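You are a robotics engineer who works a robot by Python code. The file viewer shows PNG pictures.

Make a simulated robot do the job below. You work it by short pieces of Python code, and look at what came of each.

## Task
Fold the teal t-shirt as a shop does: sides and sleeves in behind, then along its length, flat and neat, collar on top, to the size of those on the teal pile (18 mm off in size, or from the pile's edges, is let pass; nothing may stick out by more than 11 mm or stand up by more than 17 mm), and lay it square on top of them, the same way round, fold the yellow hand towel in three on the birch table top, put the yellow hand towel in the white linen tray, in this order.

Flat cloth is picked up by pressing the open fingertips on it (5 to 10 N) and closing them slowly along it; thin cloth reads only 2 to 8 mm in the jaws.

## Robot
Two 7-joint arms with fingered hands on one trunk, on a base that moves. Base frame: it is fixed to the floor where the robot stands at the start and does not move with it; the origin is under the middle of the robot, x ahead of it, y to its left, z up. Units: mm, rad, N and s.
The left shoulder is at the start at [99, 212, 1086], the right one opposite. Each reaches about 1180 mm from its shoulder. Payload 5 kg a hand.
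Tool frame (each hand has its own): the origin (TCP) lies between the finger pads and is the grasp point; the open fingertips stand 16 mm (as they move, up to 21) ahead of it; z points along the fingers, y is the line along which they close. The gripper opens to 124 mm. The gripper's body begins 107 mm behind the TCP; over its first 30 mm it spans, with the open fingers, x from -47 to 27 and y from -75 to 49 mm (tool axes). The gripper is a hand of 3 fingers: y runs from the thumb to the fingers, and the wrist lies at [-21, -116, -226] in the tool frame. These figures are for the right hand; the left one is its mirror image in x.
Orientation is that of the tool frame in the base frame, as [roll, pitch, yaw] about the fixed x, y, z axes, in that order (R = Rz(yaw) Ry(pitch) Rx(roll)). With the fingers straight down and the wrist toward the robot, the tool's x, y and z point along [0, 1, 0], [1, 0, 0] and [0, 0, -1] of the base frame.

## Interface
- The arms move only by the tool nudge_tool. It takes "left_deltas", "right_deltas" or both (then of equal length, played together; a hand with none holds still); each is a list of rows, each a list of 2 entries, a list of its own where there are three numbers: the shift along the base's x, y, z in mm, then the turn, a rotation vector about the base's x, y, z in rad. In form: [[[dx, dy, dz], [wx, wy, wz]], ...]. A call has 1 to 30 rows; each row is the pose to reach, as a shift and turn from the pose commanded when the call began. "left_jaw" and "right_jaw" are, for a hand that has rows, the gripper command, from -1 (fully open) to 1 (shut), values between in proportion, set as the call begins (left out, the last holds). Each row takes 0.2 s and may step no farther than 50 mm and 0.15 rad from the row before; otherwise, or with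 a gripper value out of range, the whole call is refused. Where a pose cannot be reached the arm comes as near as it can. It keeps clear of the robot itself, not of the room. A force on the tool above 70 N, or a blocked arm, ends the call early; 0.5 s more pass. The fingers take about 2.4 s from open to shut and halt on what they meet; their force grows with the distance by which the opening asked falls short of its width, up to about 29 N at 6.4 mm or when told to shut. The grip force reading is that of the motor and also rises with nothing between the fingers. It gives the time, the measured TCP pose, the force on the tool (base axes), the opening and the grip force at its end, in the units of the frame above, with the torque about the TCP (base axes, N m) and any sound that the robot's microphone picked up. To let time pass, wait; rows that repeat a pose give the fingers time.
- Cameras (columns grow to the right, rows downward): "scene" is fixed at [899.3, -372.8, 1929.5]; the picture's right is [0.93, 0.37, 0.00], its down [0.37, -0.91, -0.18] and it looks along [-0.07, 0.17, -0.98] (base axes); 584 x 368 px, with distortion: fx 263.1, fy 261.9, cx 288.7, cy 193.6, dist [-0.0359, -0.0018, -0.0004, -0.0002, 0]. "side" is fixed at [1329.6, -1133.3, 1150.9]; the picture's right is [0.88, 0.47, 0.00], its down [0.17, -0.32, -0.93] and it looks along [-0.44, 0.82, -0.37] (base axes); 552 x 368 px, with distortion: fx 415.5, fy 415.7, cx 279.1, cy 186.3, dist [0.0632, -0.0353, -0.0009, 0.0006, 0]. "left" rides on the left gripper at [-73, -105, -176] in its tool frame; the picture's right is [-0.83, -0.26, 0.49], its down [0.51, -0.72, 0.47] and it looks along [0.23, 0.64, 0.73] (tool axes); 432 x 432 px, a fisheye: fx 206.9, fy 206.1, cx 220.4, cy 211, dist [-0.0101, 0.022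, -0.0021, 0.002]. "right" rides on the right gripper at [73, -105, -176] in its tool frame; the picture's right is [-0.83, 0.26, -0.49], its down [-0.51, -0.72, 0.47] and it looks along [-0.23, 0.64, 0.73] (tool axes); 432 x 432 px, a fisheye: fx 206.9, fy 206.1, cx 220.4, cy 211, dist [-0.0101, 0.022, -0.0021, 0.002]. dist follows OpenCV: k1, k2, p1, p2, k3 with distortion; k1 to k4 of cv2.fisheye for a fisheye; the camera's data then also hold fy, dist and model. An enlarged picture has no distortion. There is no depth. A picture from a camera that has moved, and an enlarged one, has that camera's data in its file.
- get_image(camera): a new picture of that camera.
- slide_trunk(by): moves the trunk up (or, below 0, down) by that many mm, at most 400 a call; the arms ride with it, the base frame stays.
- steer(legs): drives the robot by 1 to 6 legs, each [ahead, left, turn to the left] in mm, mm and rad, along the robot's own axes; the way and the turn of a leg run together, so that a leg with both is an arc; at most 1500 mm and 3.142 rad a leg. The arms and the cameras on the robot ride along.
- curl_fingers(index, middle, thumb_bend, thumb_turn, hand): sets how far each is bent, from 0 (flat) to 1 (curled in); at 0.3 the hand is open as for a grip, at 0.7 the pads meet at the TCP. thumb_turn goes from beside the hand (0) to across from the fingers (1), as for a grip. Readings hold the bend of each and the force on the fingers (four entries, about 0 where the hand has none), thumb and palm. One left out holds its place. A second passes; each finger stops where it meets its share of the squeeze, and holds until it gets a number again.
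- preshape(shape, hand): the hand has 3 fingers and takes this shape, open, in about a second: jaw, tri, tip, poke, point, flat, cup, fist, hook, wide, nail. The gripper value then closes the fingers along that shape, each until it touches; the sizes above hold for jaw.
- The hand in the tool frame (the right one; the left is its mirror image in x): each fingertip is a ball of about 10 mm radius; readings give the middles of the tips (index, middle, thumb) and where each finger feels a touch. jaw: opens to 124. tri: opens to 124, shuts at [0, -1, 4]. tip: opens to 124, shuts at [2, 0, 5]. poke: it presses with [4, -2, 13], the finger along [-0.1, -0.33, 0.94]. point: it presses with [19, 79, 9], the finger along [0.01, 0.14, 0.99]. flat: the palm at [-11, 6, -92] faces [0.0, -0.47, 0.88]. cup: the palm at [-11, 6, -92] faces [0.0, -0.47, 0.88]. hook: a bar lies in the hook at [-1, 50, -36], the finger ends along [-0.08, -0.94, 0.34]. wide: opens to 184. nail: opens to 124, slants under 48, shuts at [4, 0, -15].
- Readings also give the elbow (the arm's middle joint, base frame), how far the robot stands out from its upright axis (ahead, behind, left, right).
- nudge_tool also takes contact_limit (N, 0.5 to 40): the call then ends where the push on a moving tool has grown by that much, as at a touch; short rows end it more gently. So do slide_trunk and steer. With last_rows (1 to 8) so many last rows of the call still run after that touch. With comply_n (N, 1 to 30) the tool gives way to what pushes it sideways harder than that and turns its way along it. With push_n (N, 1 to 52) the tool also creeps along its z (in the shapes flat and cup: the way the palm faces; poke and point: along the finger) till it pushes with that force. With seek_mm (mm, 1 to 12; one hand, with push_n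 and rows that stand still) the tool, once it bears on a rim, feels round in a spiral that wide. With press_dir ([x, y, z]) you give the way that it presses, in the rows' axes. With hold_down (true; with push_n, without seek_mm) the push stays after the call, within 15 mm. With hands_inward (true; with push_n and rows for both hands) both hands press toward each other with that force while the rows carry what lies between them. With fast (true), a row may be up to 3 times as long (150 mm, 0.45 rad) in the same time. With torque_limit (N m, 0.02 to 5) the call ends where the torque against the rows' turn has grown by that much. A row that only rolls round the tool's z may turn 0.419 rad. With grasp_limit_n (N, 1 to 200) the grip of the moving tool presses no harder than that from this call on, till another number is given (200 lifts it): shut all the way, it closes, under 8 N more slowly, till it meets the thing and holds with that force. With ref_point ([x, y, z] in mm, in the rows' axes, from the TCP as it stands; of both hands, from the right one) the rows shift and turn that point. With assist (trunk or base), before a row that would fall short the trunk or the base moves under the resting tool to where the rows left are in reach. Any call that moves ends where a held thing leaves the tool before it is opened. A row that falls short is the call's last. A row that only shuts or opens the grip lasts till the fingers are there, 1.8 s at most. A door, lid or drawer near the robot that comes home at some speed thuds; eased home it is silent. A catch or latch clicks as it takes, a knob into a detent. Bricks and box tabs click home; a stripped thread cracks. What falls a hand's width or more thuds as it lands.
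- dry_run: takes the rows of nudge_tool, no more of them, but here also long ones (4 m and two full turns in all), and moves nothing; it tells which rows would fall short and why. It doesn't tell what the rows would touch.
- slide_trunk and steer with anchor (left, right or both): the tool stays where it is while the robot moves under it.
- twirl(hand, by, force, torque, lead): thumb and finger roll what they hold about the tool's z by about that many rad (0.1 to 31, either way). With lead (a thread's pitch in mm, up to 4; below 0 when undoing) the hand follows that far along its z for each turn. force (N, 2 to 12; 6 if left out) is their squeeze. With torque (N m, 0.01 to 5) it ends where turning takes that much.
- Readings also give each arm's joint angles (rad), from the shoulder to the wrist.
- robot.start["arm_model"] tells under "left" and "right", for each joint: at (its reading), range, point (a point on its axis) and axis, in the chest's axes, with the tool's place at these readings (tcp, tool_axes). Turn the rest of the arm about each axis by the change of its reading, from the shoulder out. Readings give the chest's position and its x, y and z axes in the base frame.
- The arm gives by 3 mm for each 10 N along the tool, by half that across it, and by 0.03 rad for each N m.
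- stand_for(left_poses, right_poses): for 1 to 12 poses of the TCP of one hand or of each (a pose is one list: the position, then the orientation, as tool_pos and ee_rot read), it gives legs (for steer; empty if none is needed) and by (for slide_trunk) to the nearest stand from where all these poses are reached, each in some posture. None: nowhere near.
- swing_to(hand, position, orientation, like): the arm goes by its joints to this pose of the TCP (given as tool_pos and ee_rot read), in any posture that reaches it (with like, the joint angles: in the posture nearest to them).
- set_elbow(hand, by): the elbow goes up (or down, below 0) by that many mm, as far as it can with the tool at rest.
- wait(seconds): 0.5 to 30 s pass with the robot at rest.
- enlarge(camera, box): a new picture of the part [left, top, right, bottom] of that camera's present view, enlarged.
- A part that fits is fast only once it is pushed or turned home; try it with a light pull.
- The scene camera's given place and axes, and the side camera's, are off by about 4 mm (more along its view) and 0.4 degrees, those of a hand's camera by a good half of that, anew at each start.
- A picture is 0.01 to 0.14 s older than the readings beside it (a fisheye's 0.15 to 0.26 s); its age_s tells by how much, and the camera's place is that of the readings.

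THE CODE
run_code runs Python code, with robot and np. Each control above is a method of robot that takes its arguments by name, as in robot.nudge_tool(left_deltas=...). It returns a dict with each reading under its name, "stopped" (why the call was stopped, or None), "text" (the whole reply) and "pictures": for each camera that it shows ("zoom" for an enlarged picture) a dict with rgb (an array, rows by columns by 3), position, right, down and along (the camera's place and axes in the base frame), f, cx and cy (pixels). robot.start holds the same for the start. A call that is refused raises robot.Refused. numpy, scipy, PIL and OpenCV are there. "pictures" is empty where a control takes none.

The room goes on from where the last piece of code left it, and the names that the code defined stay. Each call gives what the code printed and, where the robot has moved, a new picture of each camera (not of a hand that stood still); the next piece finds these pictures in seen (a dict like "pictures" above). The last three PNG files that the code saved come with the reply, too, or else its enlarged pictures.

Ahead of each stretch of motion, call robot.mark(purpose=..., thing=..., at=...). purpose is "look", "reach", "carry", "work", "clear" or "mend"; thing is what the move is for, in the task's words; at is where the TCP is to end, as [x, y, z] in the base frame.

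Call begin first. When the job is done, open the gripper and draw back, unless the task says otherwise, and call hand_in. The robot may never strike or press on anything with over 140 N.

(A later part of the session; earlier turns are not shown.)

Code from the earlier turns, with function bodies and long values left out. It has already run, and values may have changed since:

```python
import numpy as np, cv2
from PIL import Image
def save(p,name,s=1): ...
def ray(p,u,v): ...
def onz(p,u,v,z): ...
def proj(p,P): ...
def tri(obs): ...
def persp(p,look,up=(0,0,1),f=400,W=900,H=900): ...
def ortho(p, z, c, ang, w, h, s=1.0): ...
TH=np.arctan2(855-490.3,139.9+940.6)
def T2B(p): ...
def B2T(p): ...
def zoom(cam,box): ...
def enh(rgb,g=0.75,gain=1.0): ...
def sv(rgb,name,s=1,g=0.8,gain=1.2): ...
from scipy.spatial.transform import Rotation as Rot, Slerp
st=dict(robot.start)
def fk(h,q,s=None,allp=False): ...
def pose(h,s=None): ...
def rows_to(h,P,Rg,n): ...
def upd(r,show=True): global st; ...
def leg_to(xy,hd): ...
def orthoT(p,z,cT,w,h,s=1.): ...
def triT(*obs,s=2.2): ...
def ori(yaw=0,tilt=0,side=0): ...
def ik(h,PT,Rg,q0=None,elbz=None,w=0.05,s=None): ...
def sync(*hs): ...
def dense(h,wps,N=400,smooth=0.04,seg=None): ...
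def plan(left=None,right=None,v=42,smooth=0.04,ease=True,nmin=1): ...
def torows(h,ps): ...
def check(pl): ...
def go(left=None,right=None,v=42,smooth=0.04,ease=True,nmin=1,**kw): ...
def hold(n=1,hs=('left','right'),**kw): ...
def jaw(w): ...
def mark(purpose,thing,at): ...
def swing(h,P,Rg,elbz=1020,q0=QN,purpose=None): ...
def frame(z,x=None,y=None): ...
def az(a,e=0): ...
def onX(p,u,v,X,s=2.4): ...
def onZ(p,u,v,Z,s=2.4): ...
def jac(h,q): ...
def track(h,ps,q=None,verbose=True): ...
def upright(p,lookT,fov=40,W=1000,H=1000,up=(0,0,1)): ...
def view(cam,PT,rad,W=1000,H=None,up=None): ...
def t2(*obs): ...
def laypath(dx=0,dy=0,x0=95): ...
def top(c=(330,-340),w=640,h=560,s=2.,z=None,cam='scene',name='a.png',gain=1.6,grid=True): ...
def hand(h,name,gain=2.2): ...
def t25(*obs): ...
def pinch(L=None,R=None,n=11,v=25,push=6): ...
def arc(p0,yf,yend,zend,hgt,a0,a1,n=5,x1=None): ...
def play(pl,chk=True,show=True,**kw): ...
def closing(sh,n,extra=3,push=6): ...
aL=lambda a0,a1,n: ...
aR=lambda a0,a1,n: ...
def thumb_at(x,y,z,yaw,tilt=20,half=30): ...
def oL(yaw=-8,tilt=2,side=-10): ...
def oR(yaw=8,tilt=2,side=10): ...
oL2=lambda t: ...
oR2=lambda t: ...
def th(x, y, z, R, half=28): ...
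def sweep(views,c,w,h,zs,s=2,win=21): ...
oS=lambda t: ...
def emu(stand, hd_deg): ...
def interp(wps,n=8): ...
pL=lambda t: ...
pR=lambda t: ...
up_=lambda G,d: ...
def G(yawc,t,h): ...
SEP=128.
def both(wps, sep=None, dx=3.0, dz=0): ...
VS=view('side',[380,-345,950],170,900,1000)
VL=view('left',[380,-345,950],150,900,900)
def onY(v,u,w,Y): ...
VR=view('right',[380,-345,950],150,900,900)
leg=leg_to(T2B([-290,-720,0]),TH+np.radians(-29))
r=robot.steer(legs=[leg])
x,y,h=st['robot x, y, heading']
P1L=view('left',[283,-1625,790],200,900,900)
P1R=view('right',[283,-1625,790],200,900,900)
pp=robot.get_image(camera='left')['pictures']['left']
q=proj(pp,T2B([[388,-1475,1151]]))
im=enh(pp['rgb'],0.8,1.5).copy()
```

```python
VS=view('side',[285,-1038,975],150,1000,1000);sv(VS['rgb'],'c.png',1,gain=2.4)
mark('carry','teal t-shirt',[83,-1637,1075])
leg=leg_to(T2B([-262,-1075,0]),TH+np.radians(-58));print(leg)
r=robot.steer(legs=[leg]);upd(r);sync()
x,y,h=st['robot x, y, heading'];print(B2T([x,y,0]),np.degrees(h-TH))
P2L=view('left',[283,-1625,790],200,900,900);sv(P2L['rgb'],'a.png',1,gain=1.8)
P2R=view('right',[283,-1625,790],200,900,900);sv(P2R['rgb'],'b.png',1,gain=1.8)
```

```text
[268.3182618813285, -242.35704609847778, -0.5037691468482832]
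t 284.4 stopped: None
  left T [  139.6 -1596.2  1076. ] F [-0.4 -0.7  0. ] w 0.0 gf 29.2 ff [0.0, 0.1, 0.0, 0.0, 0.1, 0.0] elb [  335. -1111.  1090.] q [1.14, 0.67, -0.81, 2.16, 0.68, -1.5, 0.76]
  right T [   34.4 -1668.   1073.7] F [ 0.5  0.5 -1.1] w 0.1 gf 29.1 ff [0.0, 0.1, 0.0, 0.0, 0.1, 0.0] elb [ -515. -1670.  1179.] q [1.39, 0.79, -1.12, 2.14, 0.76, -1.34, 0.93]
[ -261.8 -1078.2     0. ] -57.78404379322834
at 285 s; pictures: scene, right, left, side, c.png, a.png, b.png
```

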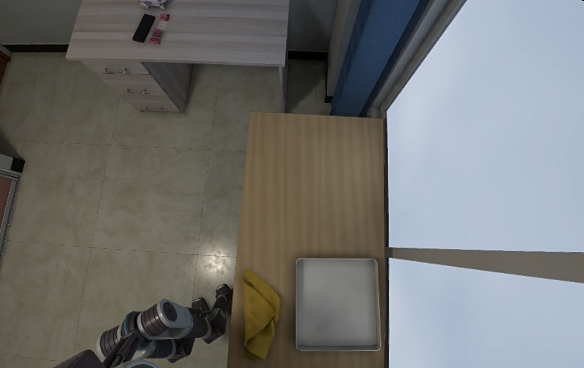

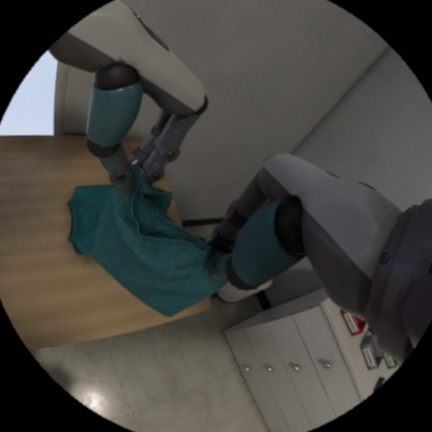

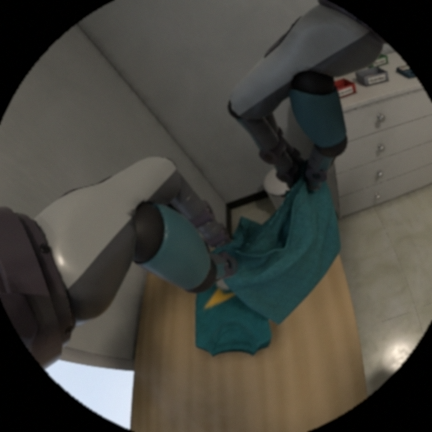

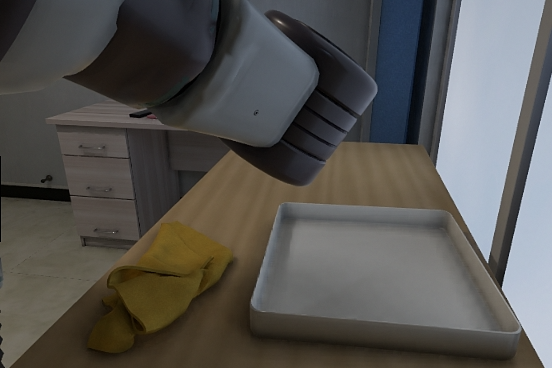

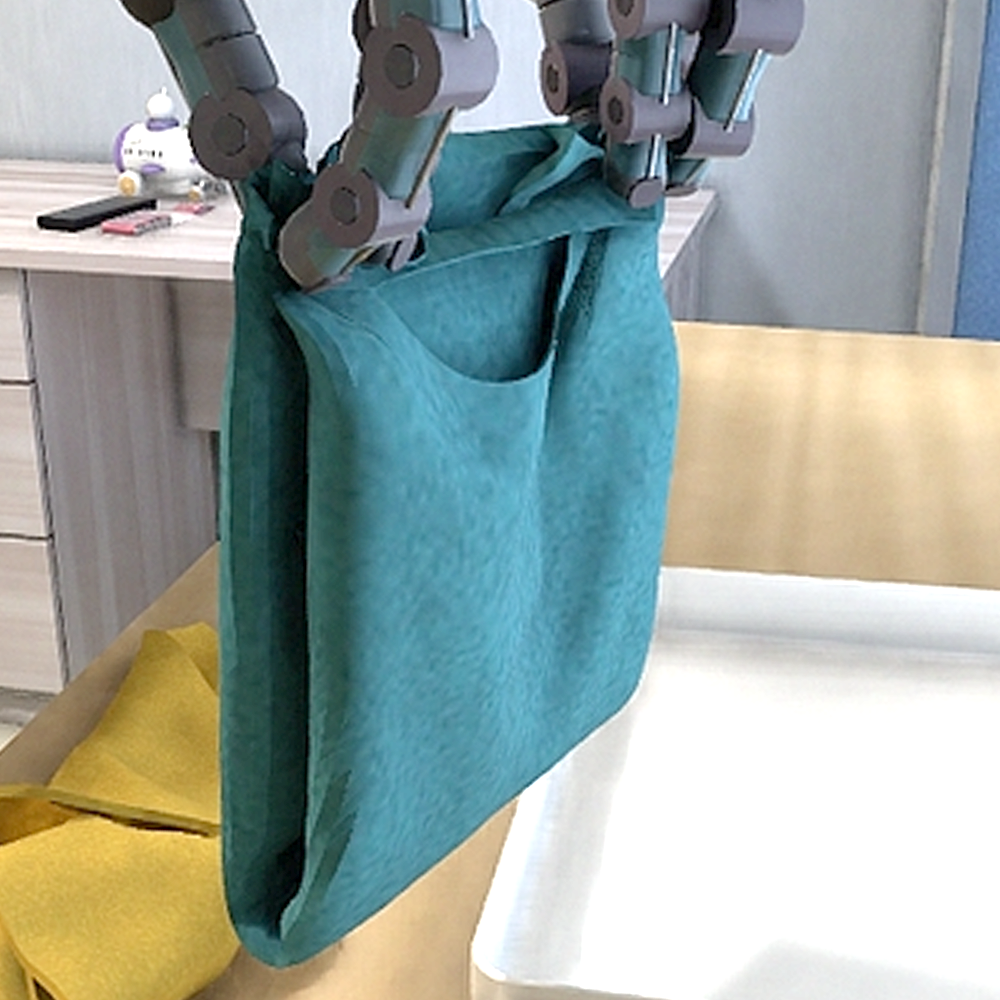

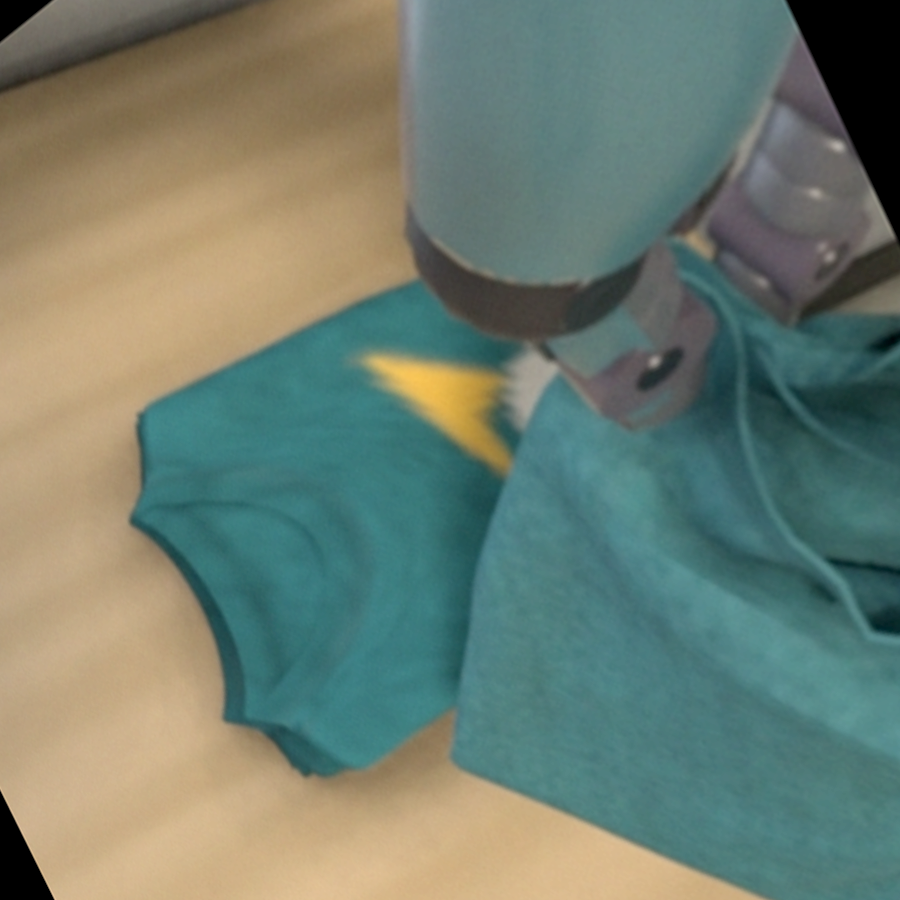

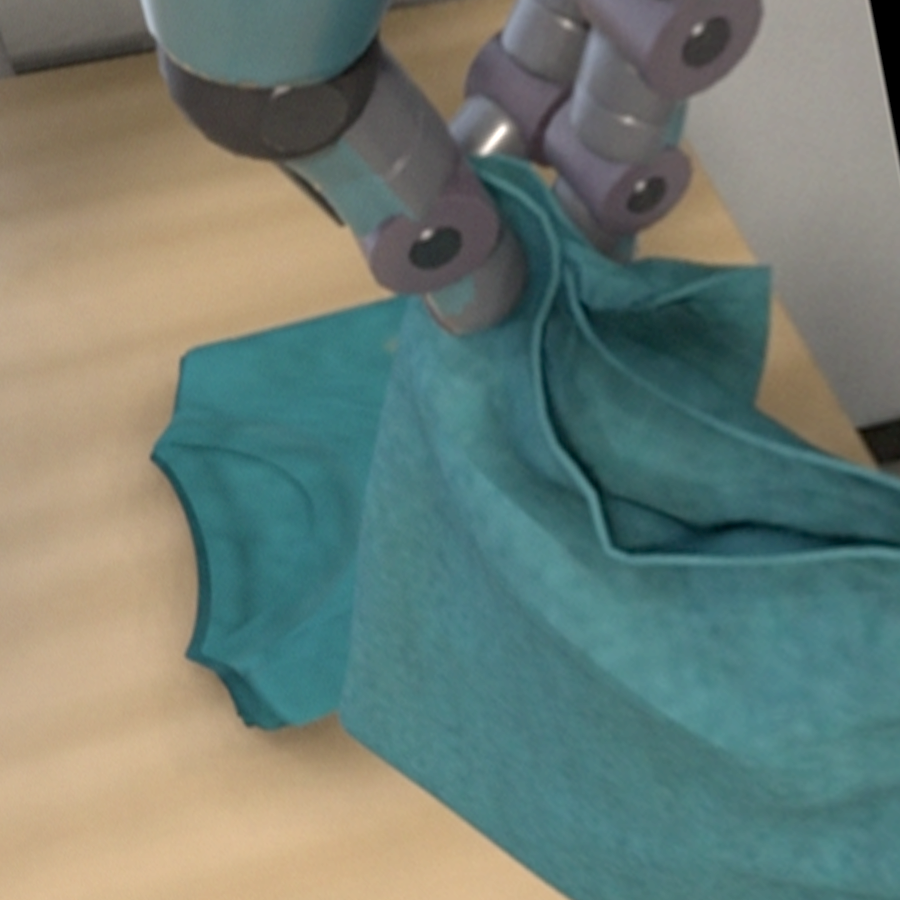

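```python
F={'top near tip':((553,657),(243,713),(204,652)),'top far tip':((280,630),(143,515),(160,451)),'bot near tip':((515,708),(226,719),(187,656)),'bot far tip':((253,670),(131,522),(151,457)),'top near sh':((672,613),(362,768),(292,726)),'top far sh':((192,560),(146,410),(186,353)),'yellow tip':((315,432),(362,360),None)}
for k,(a,b,c) in F.items():
    obs=[(P1R,*a),(P2L,*b)]+([(P2R,*c)] if c else [])
    print(k,t2(*obs), t2(*obs[1:])[0] if c else '')
for z in(795,805):
    print(z,[onZ(P1R,*p,z,s=1).round() for p in((312,300),(500,305),(688,335),(672,613),(192,560))])
def ogrid(v,z,c,w,h,s,name,gain=1.8):
    im=enh(orthoT(v,z,c,w,h,s),0.8,gain).copy()
    for X in np.arange(np.ceil((c[0]-h/2)/25)*25,c[0]+h/2,25):
        v_=int((c[0]+h/2-X)*s)
        if X%50==0: cv2.putText(im,str(int(X)),(2,v_+4),0,0.45,(255,0,0),1)
        for Y in np.arange(np.ceil((c[1]-w/2)/25)*25,c[1]+w/2,25):
            cv2.drawMarker(im,(int((c[1]+w/2-Y)*s),v_),(255,0,0),cv2.MARKER_CROSS,7 if X%50==0 and Y%50==0 else 3,1)
    for Y in np.arange(np.ceil((c[1]-w/2)/50)*50,c[1]+w/2,50):
        cv2.putText(im,str(int(Y)),(int((c[1]+w/2-Y)*s)-22,12),0,0.45,(255,0,0),1)
    if name: Image.fromarray(im).save(name)
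    return im
ogrid(P1R,800,(283,-1625),340,280,3,'a.png');ogrid(P2L,800,(283,-1625),340,280,3,'b.png');
```

```text
top near tip (array([  216.7, -1499.4,   790.1]), [0.7, 4.3, 4.0]) [  235.1 -1497.9   749.6]
top far tip (array([  323.2, -1497.5,   784.7]), [1.3, 3.7, 3.2]) [  343.7 -1496.1   753.1]
bot near tip (array([  228.2, -1491.6,   767.7]), [1.0, 3.4, 2.9]) [  238.  -1490.3   744.6]
bot far tip (array([  333.6, -1491.5,   767. ]), [1.2, 3.7, 3.1]) [  351.7 -1490.    738.9]
top near sh (array([  174.1, -1528.3,   795.1]), [0.5, 2.8, 2.5]) [  181.6 -1528.8   773.7]
top far sh (array([  365.6, -1518.4,   796.3]), [1.1, 3.6, 3.1]) [  386.7 -1518.5   768.7]
yellow tip (array([  340. , -1610.8,   800.4]), [0.9, 0.9]) 
795 [array([  376., -1730.,   795.]), array([  283., -1745.,   795.]), array([  189., -1736.,   795.]), array([  174., -1529.,   795.]), array([  367., -1521.,   795.])]
805 [array([  371., -1714.,   805.]), array([  280., -1729.,   805.]), array([  188., -1720.,   805.]), array([  174., -1517.,   805.]), array([  362., -1510.,   805.])]
at 285 s; pictures: a.png, b.png
```

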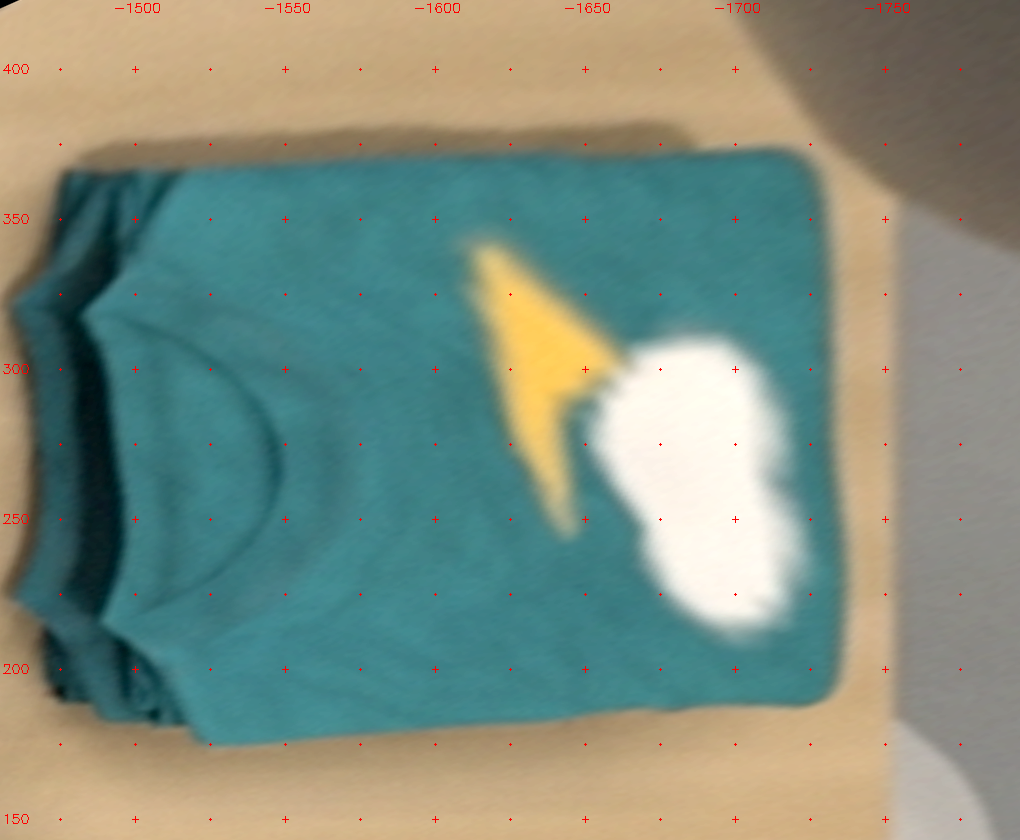

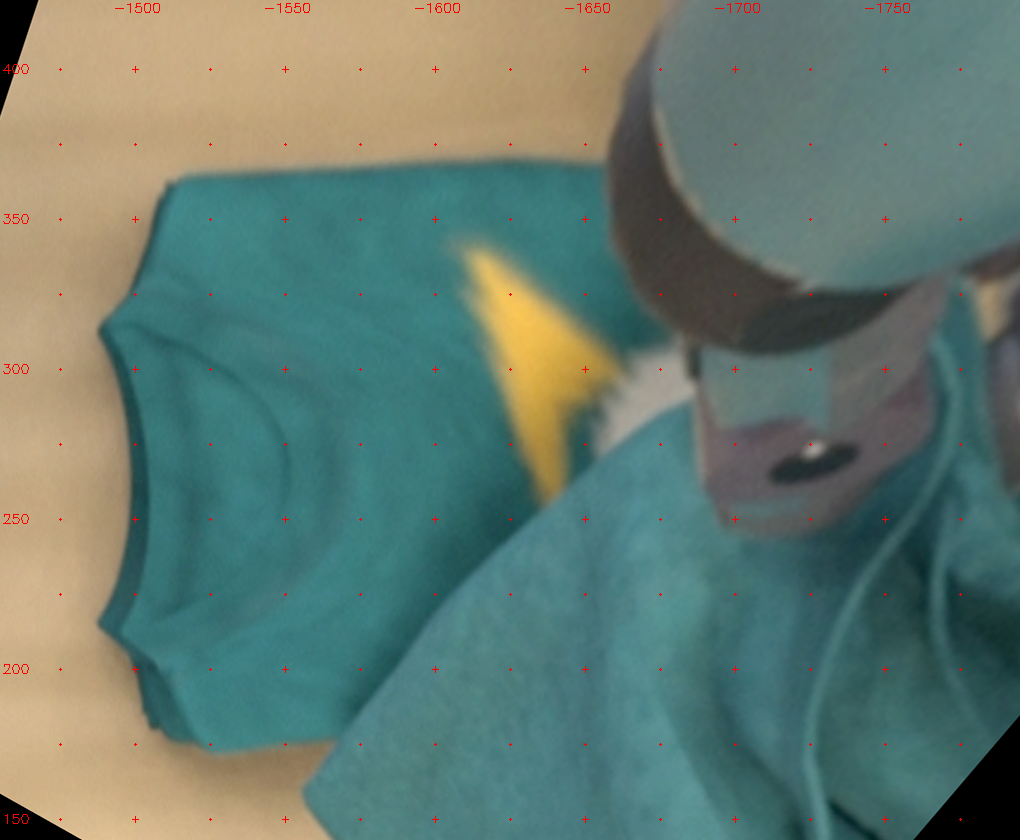

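```python
YW=-88.
def cx(Y): return 275+( -1500-Y)*0.034
start=[([200,-1690,1075],-75,10),([cx(-1752),-1752,1052],YW,10)]
lay=[([cx(-1748),-1748,1020],YW,10),([cx(-1715),-1715,985],YW,15),([cx(-1660),-1660,940],YW,24),([cx(-1600),-1600,892],YW,32),([cx(-1555),-1555,858],YW,38),([cx(-1530),-1530,838],YW,40)]
pl=plan(**both(start+lay),v=30);print(check(pl))
for h in pl: track(h,pl[h])
ok,t=check(pl)
if ok:
    mark('carry','teal t-shirt',start[-1][0])
    r=go(**both(start),v=28)
    P3L=view('left',[280,-1680,800],170,900,900);P3R=view('right',[280,-1680,800],170,900,900)
    ogrid(P3L,797,(283,-1660),340,280,3,'a.png');ogrid(P3R,797,(283,-1660),340,280,3,'b.png');
```

```text
(True, 'every row is in reach\nleft fingertips at the last pose, as now bent (base frame): [[1293.0, -1208.0, 837.0], [1317.0, -1195.0, 837.0], [1297.0, -1187.0, 828.0]]\nright fingertips at the last pose, as now bent (base frame): [[1193.0, -1244.0, 836.0], [1172.0, -1258.0, 839.0], [1174.0, -1238.0, 828.0]]')
left end q [0.46, 0.81, -0.36, 1.66, 1.84, -0.53, -1.25] elb [ 268. -892. 1004.] min elb z 1004 max err 0.0
right end q [1.21, 0.11, -1.71, 1.65, -0.31, -1.85, 1.67] elb [ -236. -1555.  1036.] min elb z 1036 max err 0.0
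t 287.5 stopped: None
  left T [  347.2 -1748.3  1052.2] F [-1.1 -0.3 -1.5] w 0.0 gf 29.5 ff [0.0, 0.0, 0.1, 0.0, 0.0, 0.0] elb [  329. -1205.  1147.] q [1.35, 0.54, -0.75, 1.25, 1.29, -1.2, -0.41]
  right T [  220.6 -1755.1  1052.5] F [0.6 0.7 0.5] w 0.1 gf 29.4 ff [0.1, 0.1, 0.0, 0.0, 0.0, 0.0] elb [ -287. -1653.  1168.] q [1.48, 0.31, -1.18, 1.57, 0.46, -1.58, 1.26]
  | left joints allow a turn about the tool's z of: [1.222, -1.047] | right joints allow a turn about the tool's z of: [2.094, -3.142]
at 288 s; pictures: scene, right, left, side, a.png, b.png
```

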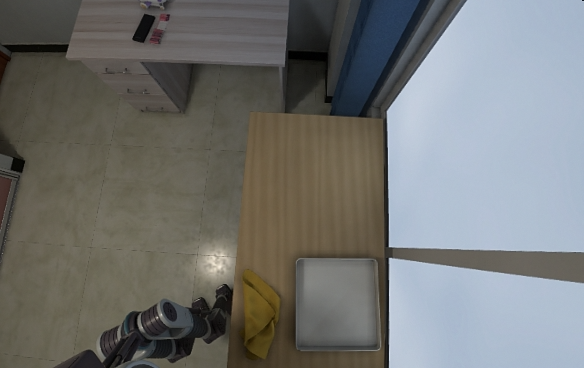

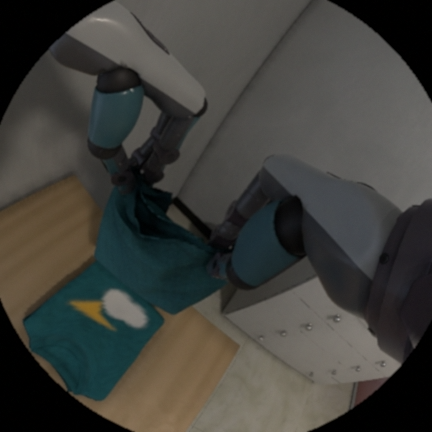

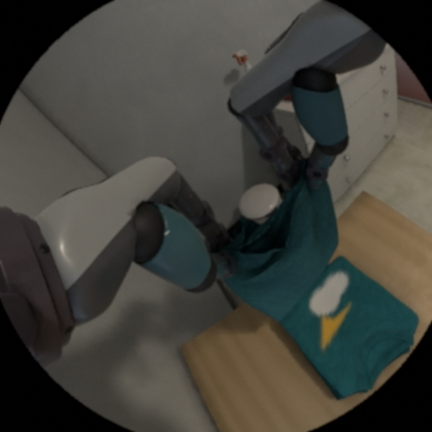

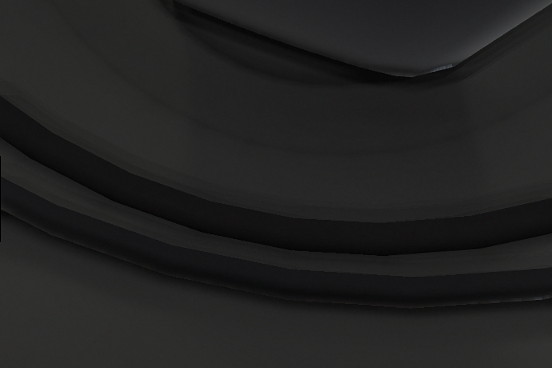

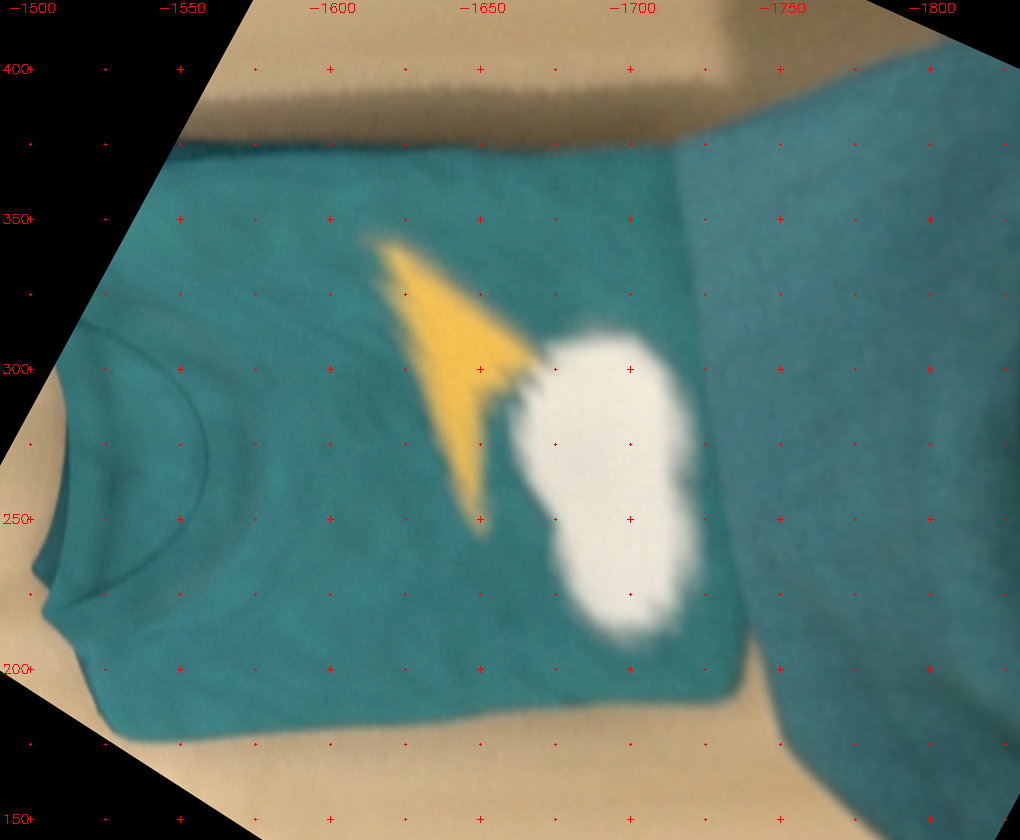

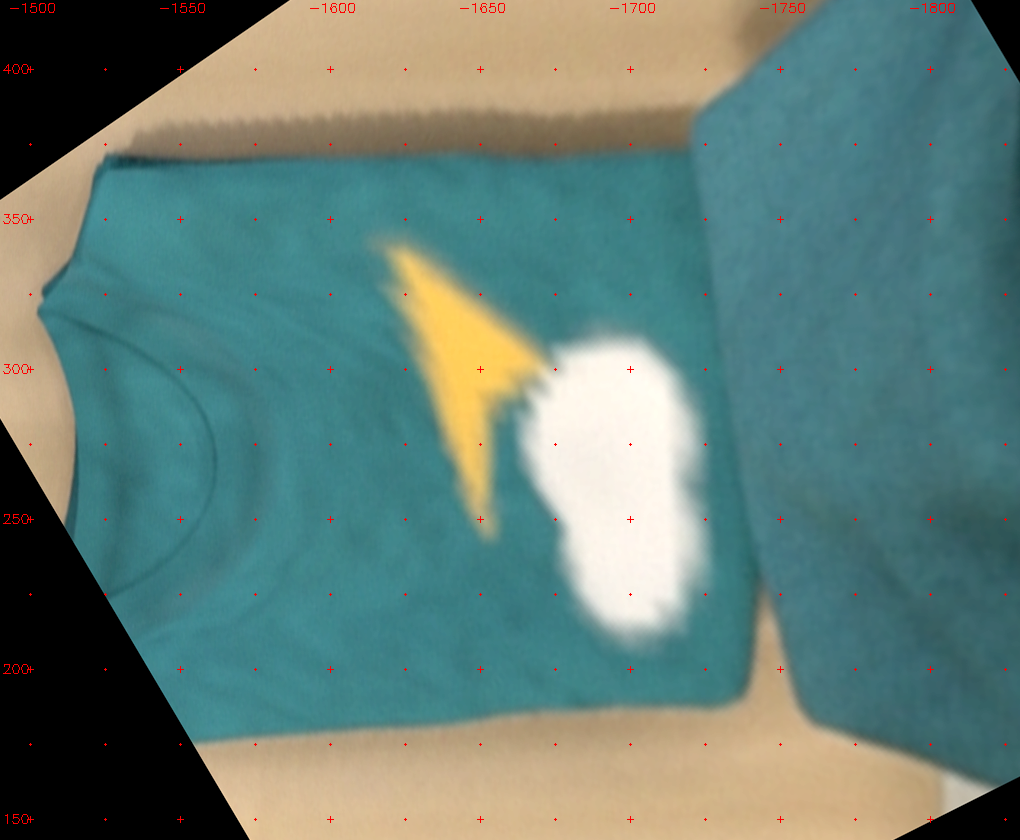

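```python
import time
out=[]
for i in range(3):
    time.sleep(0.35)
    a=view('left',[280,-1700,810],170,900,900);out.append(ogrid(a,835,(283,-1730),160,280,2.4,None))
Image.fromarray(np.hstack(out)).save('a.png')
b=view('right',[280,-1700,810],170,900,900);ogrid(b,835,(283,-1730),160,280,2.4,'b.png');print(a['position'],b['position'],B2T(a['position']),B2T(b['position']))
```

```text
[ 1306.8 -1283.5  1216.6] [ 1237.2 -1313.9  1217.3] [  318.  -1610.3  1216.6] [  242.4 -1616.8  1217.3]
at 289 s; pictures: a.png, b.png
```

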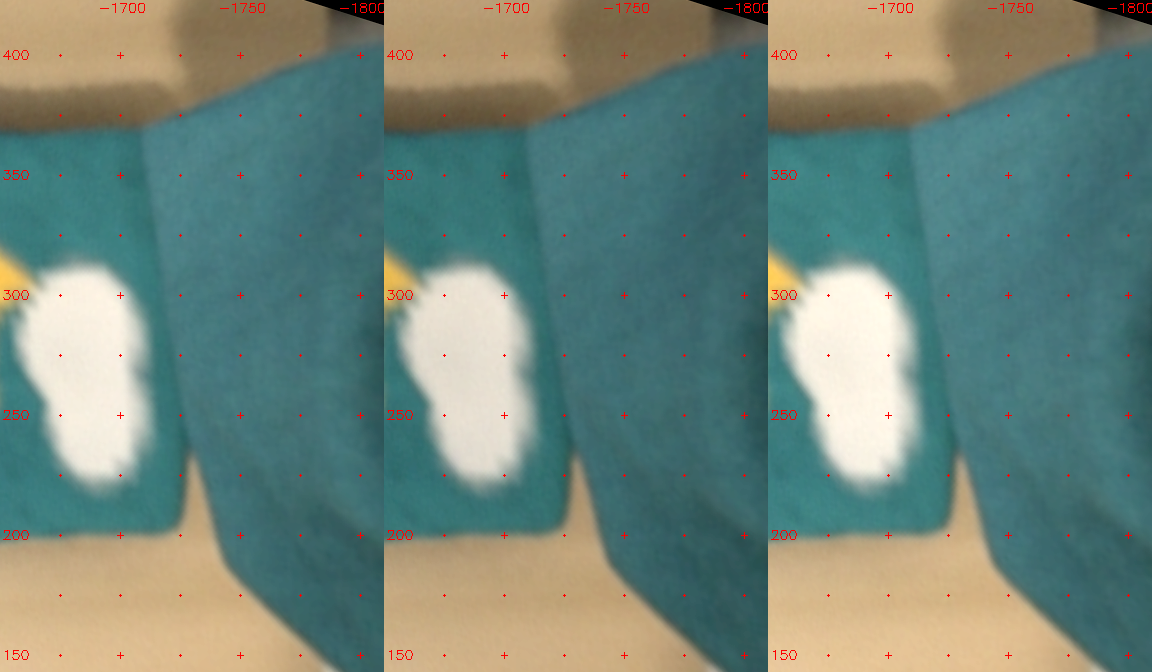

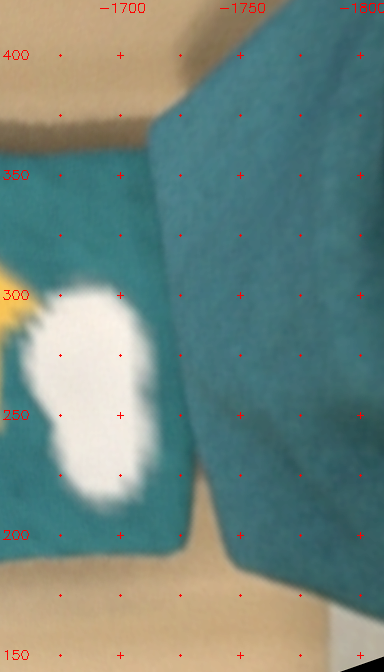

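```python
lay=[([285,-1754,1030],-95,10),([285,-1748,1014],-95,11),([283,-1715,1003],-93,14),([281,-1668,984],-91,19),([279,-1605,938],-89,28),([277,-1560,885],YW,36)]
mark('carry','teal t-shirt',[276,-1523,835])
r=go(**both(lay),v=16)
P4L=view('left',[280,-1650,820],190,900,900);P4R=view('right',[280,-1650,820],190,900,900)
sv(P4L['rgb'],'a.png',1,gain=1.8);sv(P4R['rgb'],'b.png',1,gain=1.8)
```

```text
t 293.2 stopped: None
  left T [  339.9 -1555.2   884.9] F [-0.2 -0.5 -0.1] w 0.0 gf 29.2 ff [0.0, 0.1, 0.0, 0.1, 0.0, 0.0] elb [ 295. -918. 1026.] q [0.59, 0.84, -0.44, 1.7, 1.63, -0.57, -0.94]
  right T [  213.2 -1563.9   884.6] F [-0.4  0.8  0.7] w 0.1 gf 28.5 ff [0.1, 0.1, 0.0, 0.0, 0.0, 0.1] elb [ -243. -1585.  1071.] q [1.3, 0.16, -1.65, 1.72, -0.17, -1.83, 1.64]
  | left joints allow a turn about the tool's z of: [2.793, -0.175] | right joints allow a turn about the tool's z of: [1.396, -2.094]
at 294 s; pictures: scene, right, left, side, a.png, b.png
```

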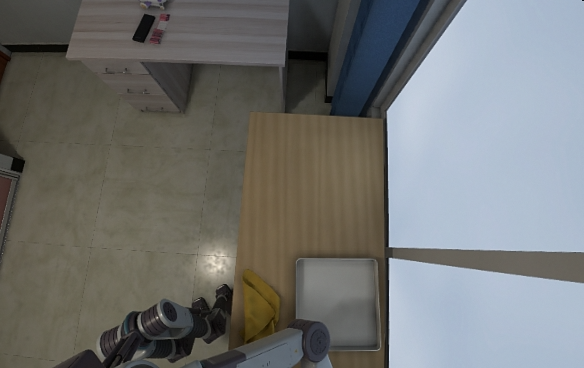

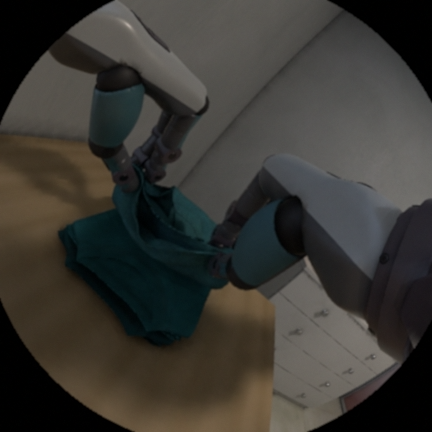

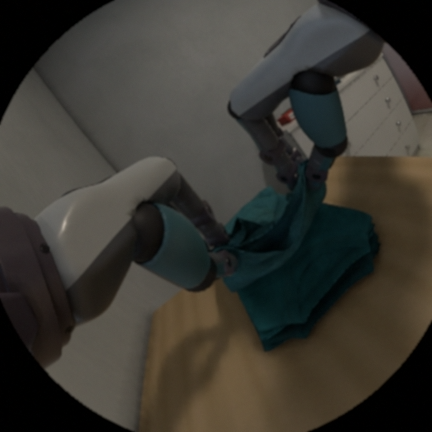

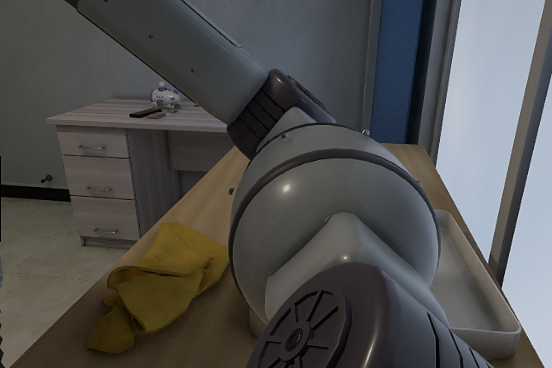

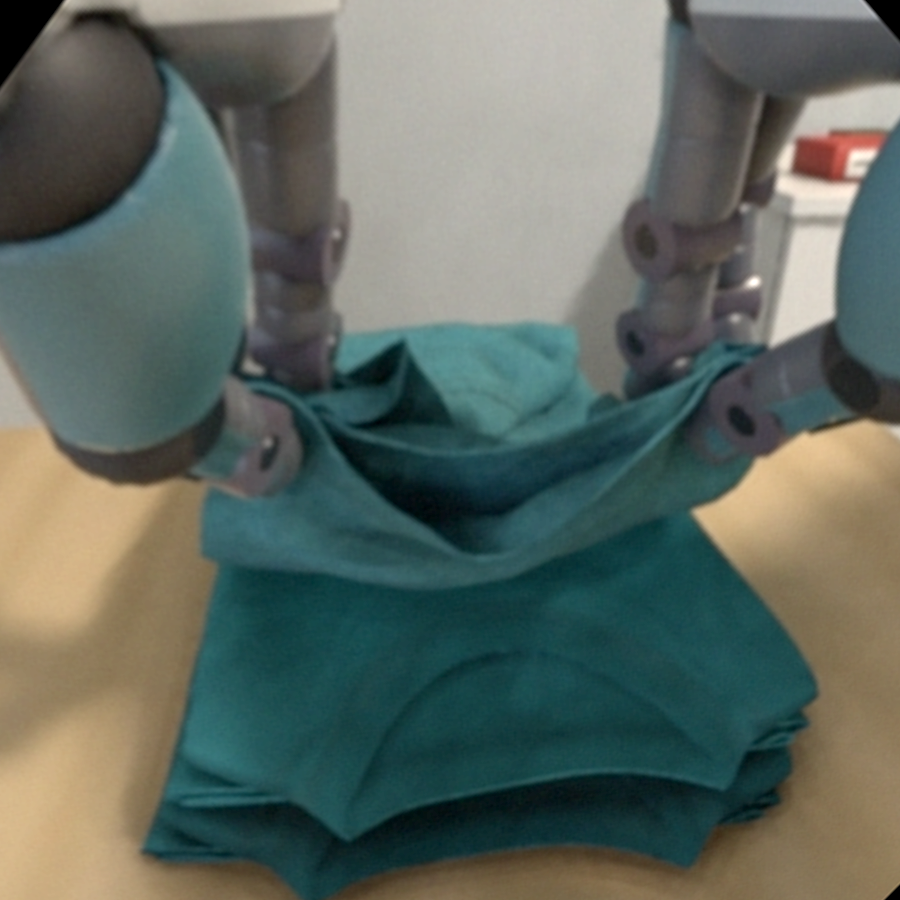

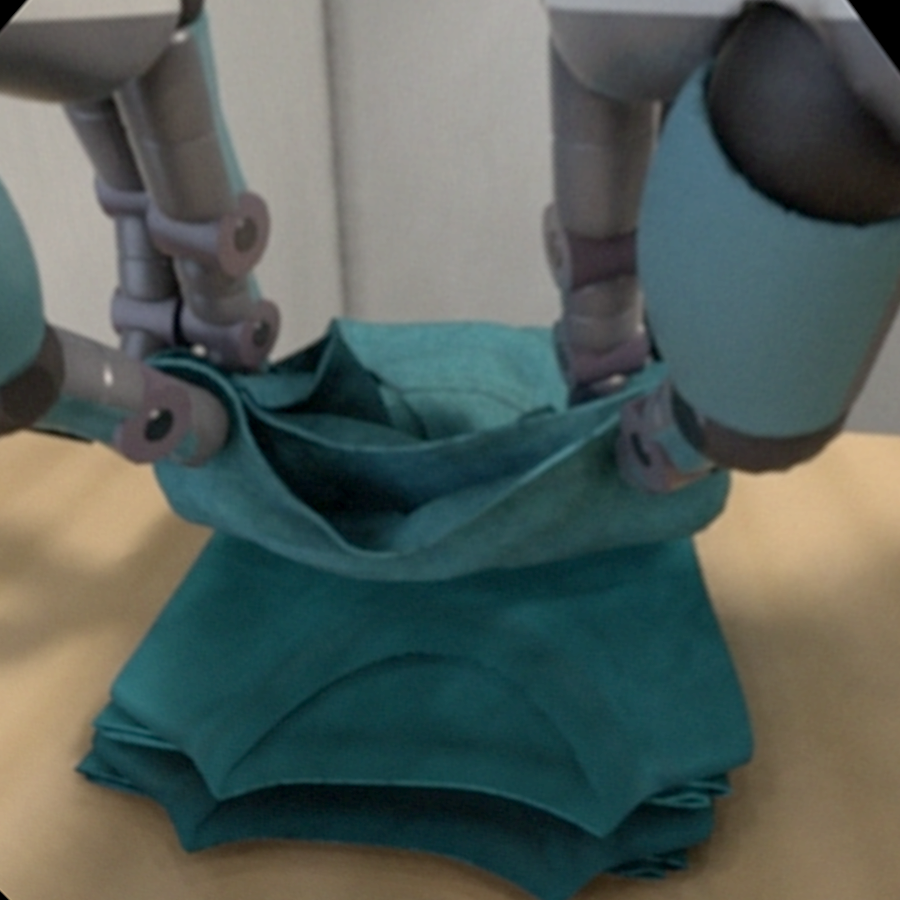

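```python
for k,a,b in(('top far tip',(350,840),(220,798)),('top near tip',(725,790),(603,835)),('bot far tip',(313,899),(190,851)),('bot near tip',(692,866),(560,905)),('top near sh',(817,695),(750,762)),('top far sh',(180,750),(112,697)),('bot far sh',(143,852),(77,769)),('my left tip',(405,341),(335,320)),('hem mid',(490,560),(375,553))):
    print(k,t2((P4L,*a),(P4R,*b)),t2((P4L,*a),(P4R,*b),(P2L,*{'top far tip':(143,515),'top near tip':(243,713),'bot near tip':(226,719),'bot far tip':(131,522),'top near sh':(362,768),'top far sh':(146,410)}[k])) if k[:3] in('top','bot') and k!='bot far sh' else '')
for z in(820,830,840):
    print(z,[onZ(P4L,*p,z,s=1).round() for p in((345,335),(450,324),(572,327))],[onZ(P4R,*p,z,s=1).round() for p in((345,320),(450,321),(550,328))])
```

```text
top far tip (array([  321.9, -1500. ,   782.6]), [1.0, 1.0]) (array([  320. , -1494.7,   789.4]), [1.5, 1.9, 0.9])
top near tip (array([  214.5, -1506.2,   781.9]), [1.1, 1.1]) (array([  217.4, -1496.9,   793.1]), [2.6, 2.6, 1.9])
bot far tip (array([  333.3, -1497.6,   761. ]), [0.2, 0.2]) (array([  329.6, -1489.3,   772.9]), [2.2, 2.2, 1.4])
bot near tip (array([  224.4, -1498. ,   760.9]), [1.1, 1.1]) (array([  226.5, -1490. ,   772.1]), [2.3, 2.5, 1.8])
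top near sh (array([  171.9, -1534.8,   785.6]), [0.7, 0.7]) (array([  175.6, -1527. ,   793.2]), [1.9, 1.6, 1.6])
top far sh (array([  372.6, -1531.3,   784.3]), [0.9, 0.9]) (array([  363.7, -1516.3,   799.9]), [3.8, 2.7, 2.0])
bot far sh (array([  385.7, -1520.8,   757. ]), [1.0, 1.0]) 
my left tip (array([  300.6, -1570.4,   900. ]), [2.5, 2.5]) 
hem mid (array([  281.1, -1530.4,   850.4]), [1.3, 1.3]) 
820 [array([  327., -1801.,   820.]), array([  264., -1815.,   820.]), array([  191., -1803.,   820.])] [array([  371., -1806.,   820.]), array([  307., -1815.,   820.]), array([  246., -1812.,   820.])]
830 [array([  326., -1772.,   830.]), array([  267., -1786.,   830.]), array([  199., -1774.,   830.])] [array([  362., -1778.,   830.]), array([  302., -1786.,   830.]), array([  245., -1783.,   830.])]
840 [array([  325., -1743.,   840.]), array([  270., -1756.,   840.]), array([  206., -1745.,   840.])] [array([  353., -1749.,   840.]), array([  297., -1757.,   840.]), array([  244., -1754.,   840.])]
at 294 s; pictures: none, as the robot has not moved
```

```python
r=go(**both([([276,-1536,864],YW,39),([275,-1527,846],YW,41),([275,-1526,834],YW,42)]),v=10)
P5L=view('left',[280,-1600,820],170,900,900);P5R=view('right',[280,-1600,820],170,900,900)
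sv(P5L['rgb'],'a.png',1,gain=2.0);sv(P5R['rgb'],'b.png',1,gain=2.0)
```

```text
t 295.6 stopped: None
  left T [  341.6 -1522.2   834.1] F [-0.6 -0.2  0.3] w 0.0 gf 28.2 ff [0.0, 0.0, 0.0, 0.0, 0.0, 0.1] elb [ 248. -889.  987.] q [0.42, 0.76, -0.28, 1.64, 1.85, -0.58, -1.31]
  right T [  210.8 -1529.4   834.5] F [ 0.1 -0.1  0.1] w 0.1 gf 29.2 ff [0.0, 0.0, 0.0, 0.0, 0.0, 0.0] elb [ -230. -1554.  1042.] q [1.23, 0.1, -1.76, 1.64, -0.31, -1.87, 1.7]
  | left joints allow a turn about the tool's z of: [2.793, -0.349] | right joints allow a turn about the tool's z of: [1.396, -2.269]
at 296 s; pictures: scene, right, left, side, a.png, b.png
```

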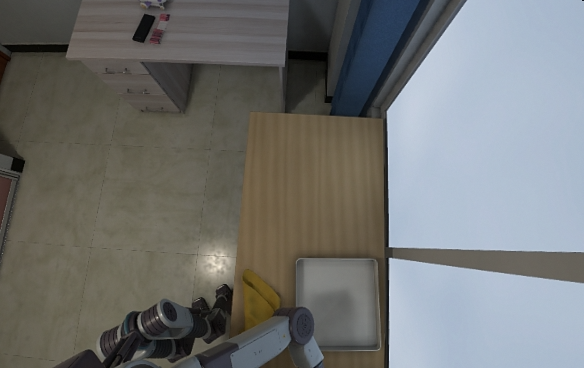

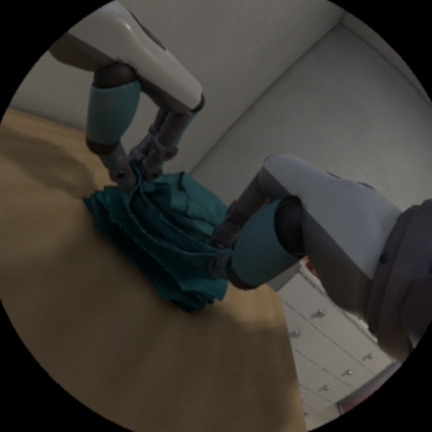

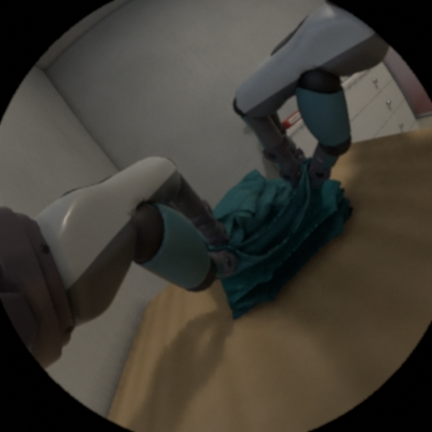

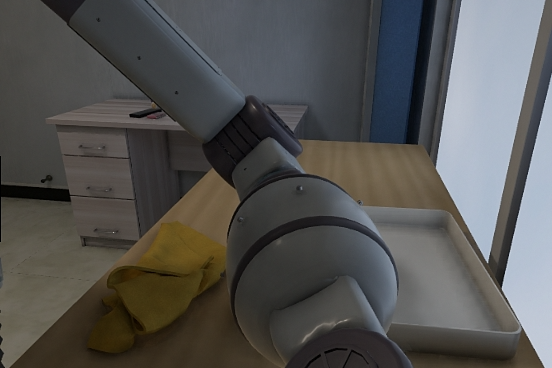

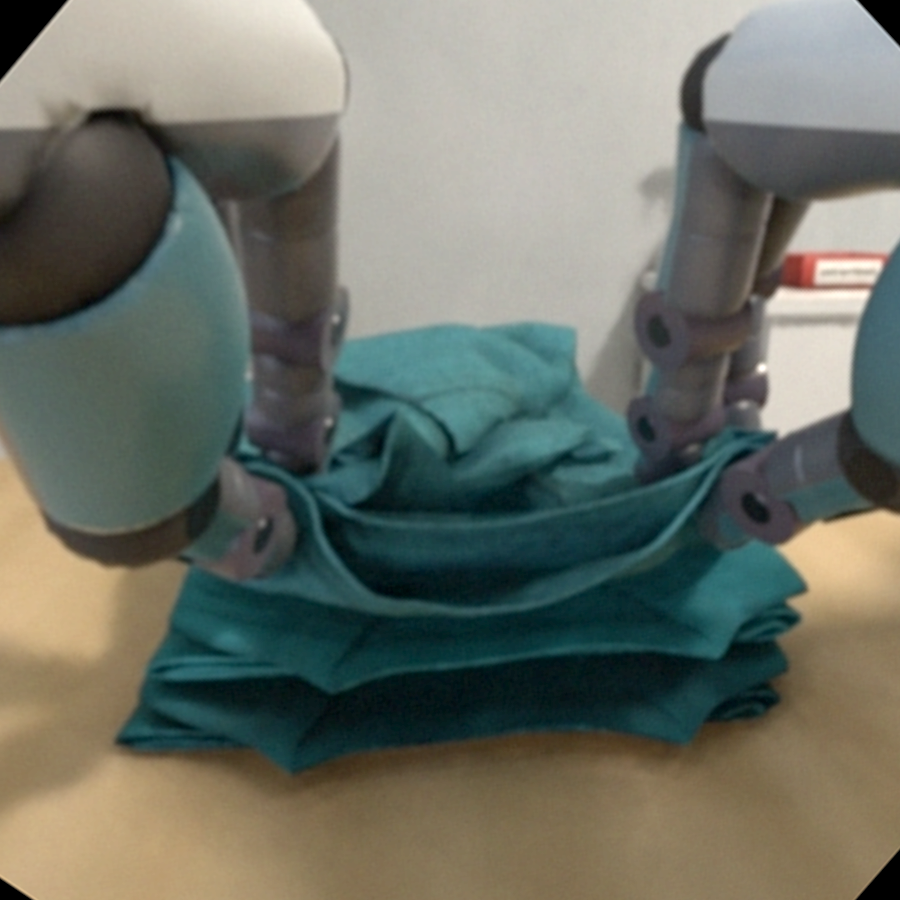

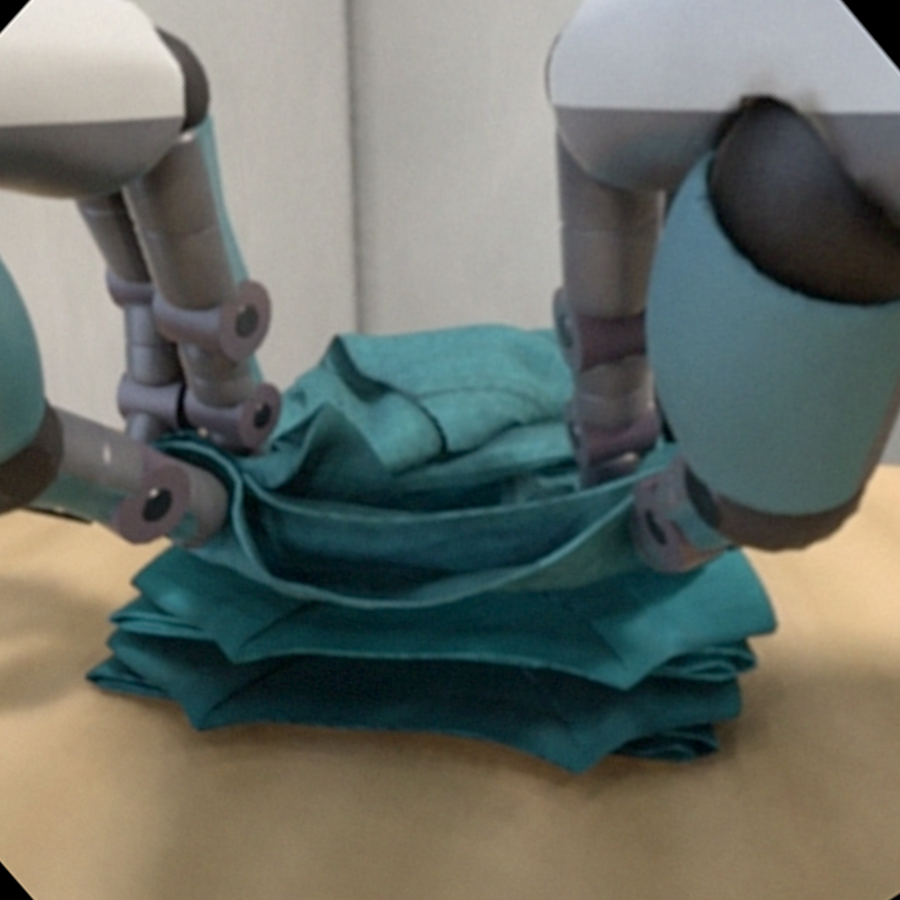

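```python
for z in(825,830,835,840,845):
    print(z,[onZ(P5L,*p,z,s=1).round() for p in((345,341),(450,325),(572,328))],[onZ(P5R,*p,z,s=1).round() for p in((340,337),(480,325),(550,330))])
for k,a,b in(('top far tip',(333,692),(237,663)),('top near tip',(718,658),(625,688)),('my left tip',(402,412),(328,407)),('neck mid',(452,450),(445,450)),('hem mid',(440,608),(375,603)),('hem2 mid',(440,522),(400,516))):
    print(k,t2((P5L,*a),(P5R,*b)))
print(t2((P5L,333,692),(P5R,237,663),(P4L,350,840),(P4R,220,798),(P2L,143,515),(P1R,280,630)))
z=zoom('left',[215,160,305,250]);sv(z['rgb'],'a.png',2,gain=2.5)
z=zoom('right',[150,160,240,250]);sv(z['rgb'],'b.png',2,gain=2.5)
```

```text
825 [array([  326., -1863.,   825.]), array([  245., -1946.,   825.]), array([  152., -1917.,   825.])] [array([  407., -1856.,   825.]), array([  318., -1944.,   825.]), array([  261., -1922.,   825.])]
830 [array([  325., -1827.,   830.]), array([  249., -1905.,   830.]), array([  162., -1878.,   830.])] [array([  395., -1821.,   830.]), array([  312., -1903.,   830.]), array([  259., -1883.,   830.])]
835 [array([  324., -1791.,   835.]), array([  253., -1864.,   835.]), array([  173., -1839.,   835.])] [array([  384., -1786.,   835.]), array([  306., -1862.,   835.]), array([  257., -1844.,   835.])]
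840 [array([  323., -1755.,   840.]), array([  257., -1823.,   840.]), array([  183., -1799.,   840.])] [array([  372., -1751.,   840.]), array([  301., -1822.,   840.]), array([  255., -1804.,   840.])]
845 [array([  322., -1720.,   845.]), array([  262., -1781.,   845.]), array([  193., -1760.,   845.])] [array([  360., -1716.,   845.]), array([  295., -1781.,   845.]), array([  253., -1765.,   845.])]
top far tip (array([  321. , -1498.1,   785.4]), [0.6, 0.6])
top near tip (array([  217. , -1498.7,   789. ]), [0.9, 0.9])
my left tip (array([  300.8, -1524.6,   852.8]), [0.0, 0.0])
neck mid (array([  280.2, -1590.8,   822.6]), [0.0, 0.0])
hem mid (array([  290.2, -1529. ,   791.3]), [0.1, 0.1])
hem2 mid (array([  288.1, -1553.1,   810. ]), [0.6, 0.6])
(array([  320.8, -1495.2,   787.8]), [1.1, 1.4, 0.6, 2.3, 1.4, 2.2])
at 296 s; pictures: a.png, b.png
```

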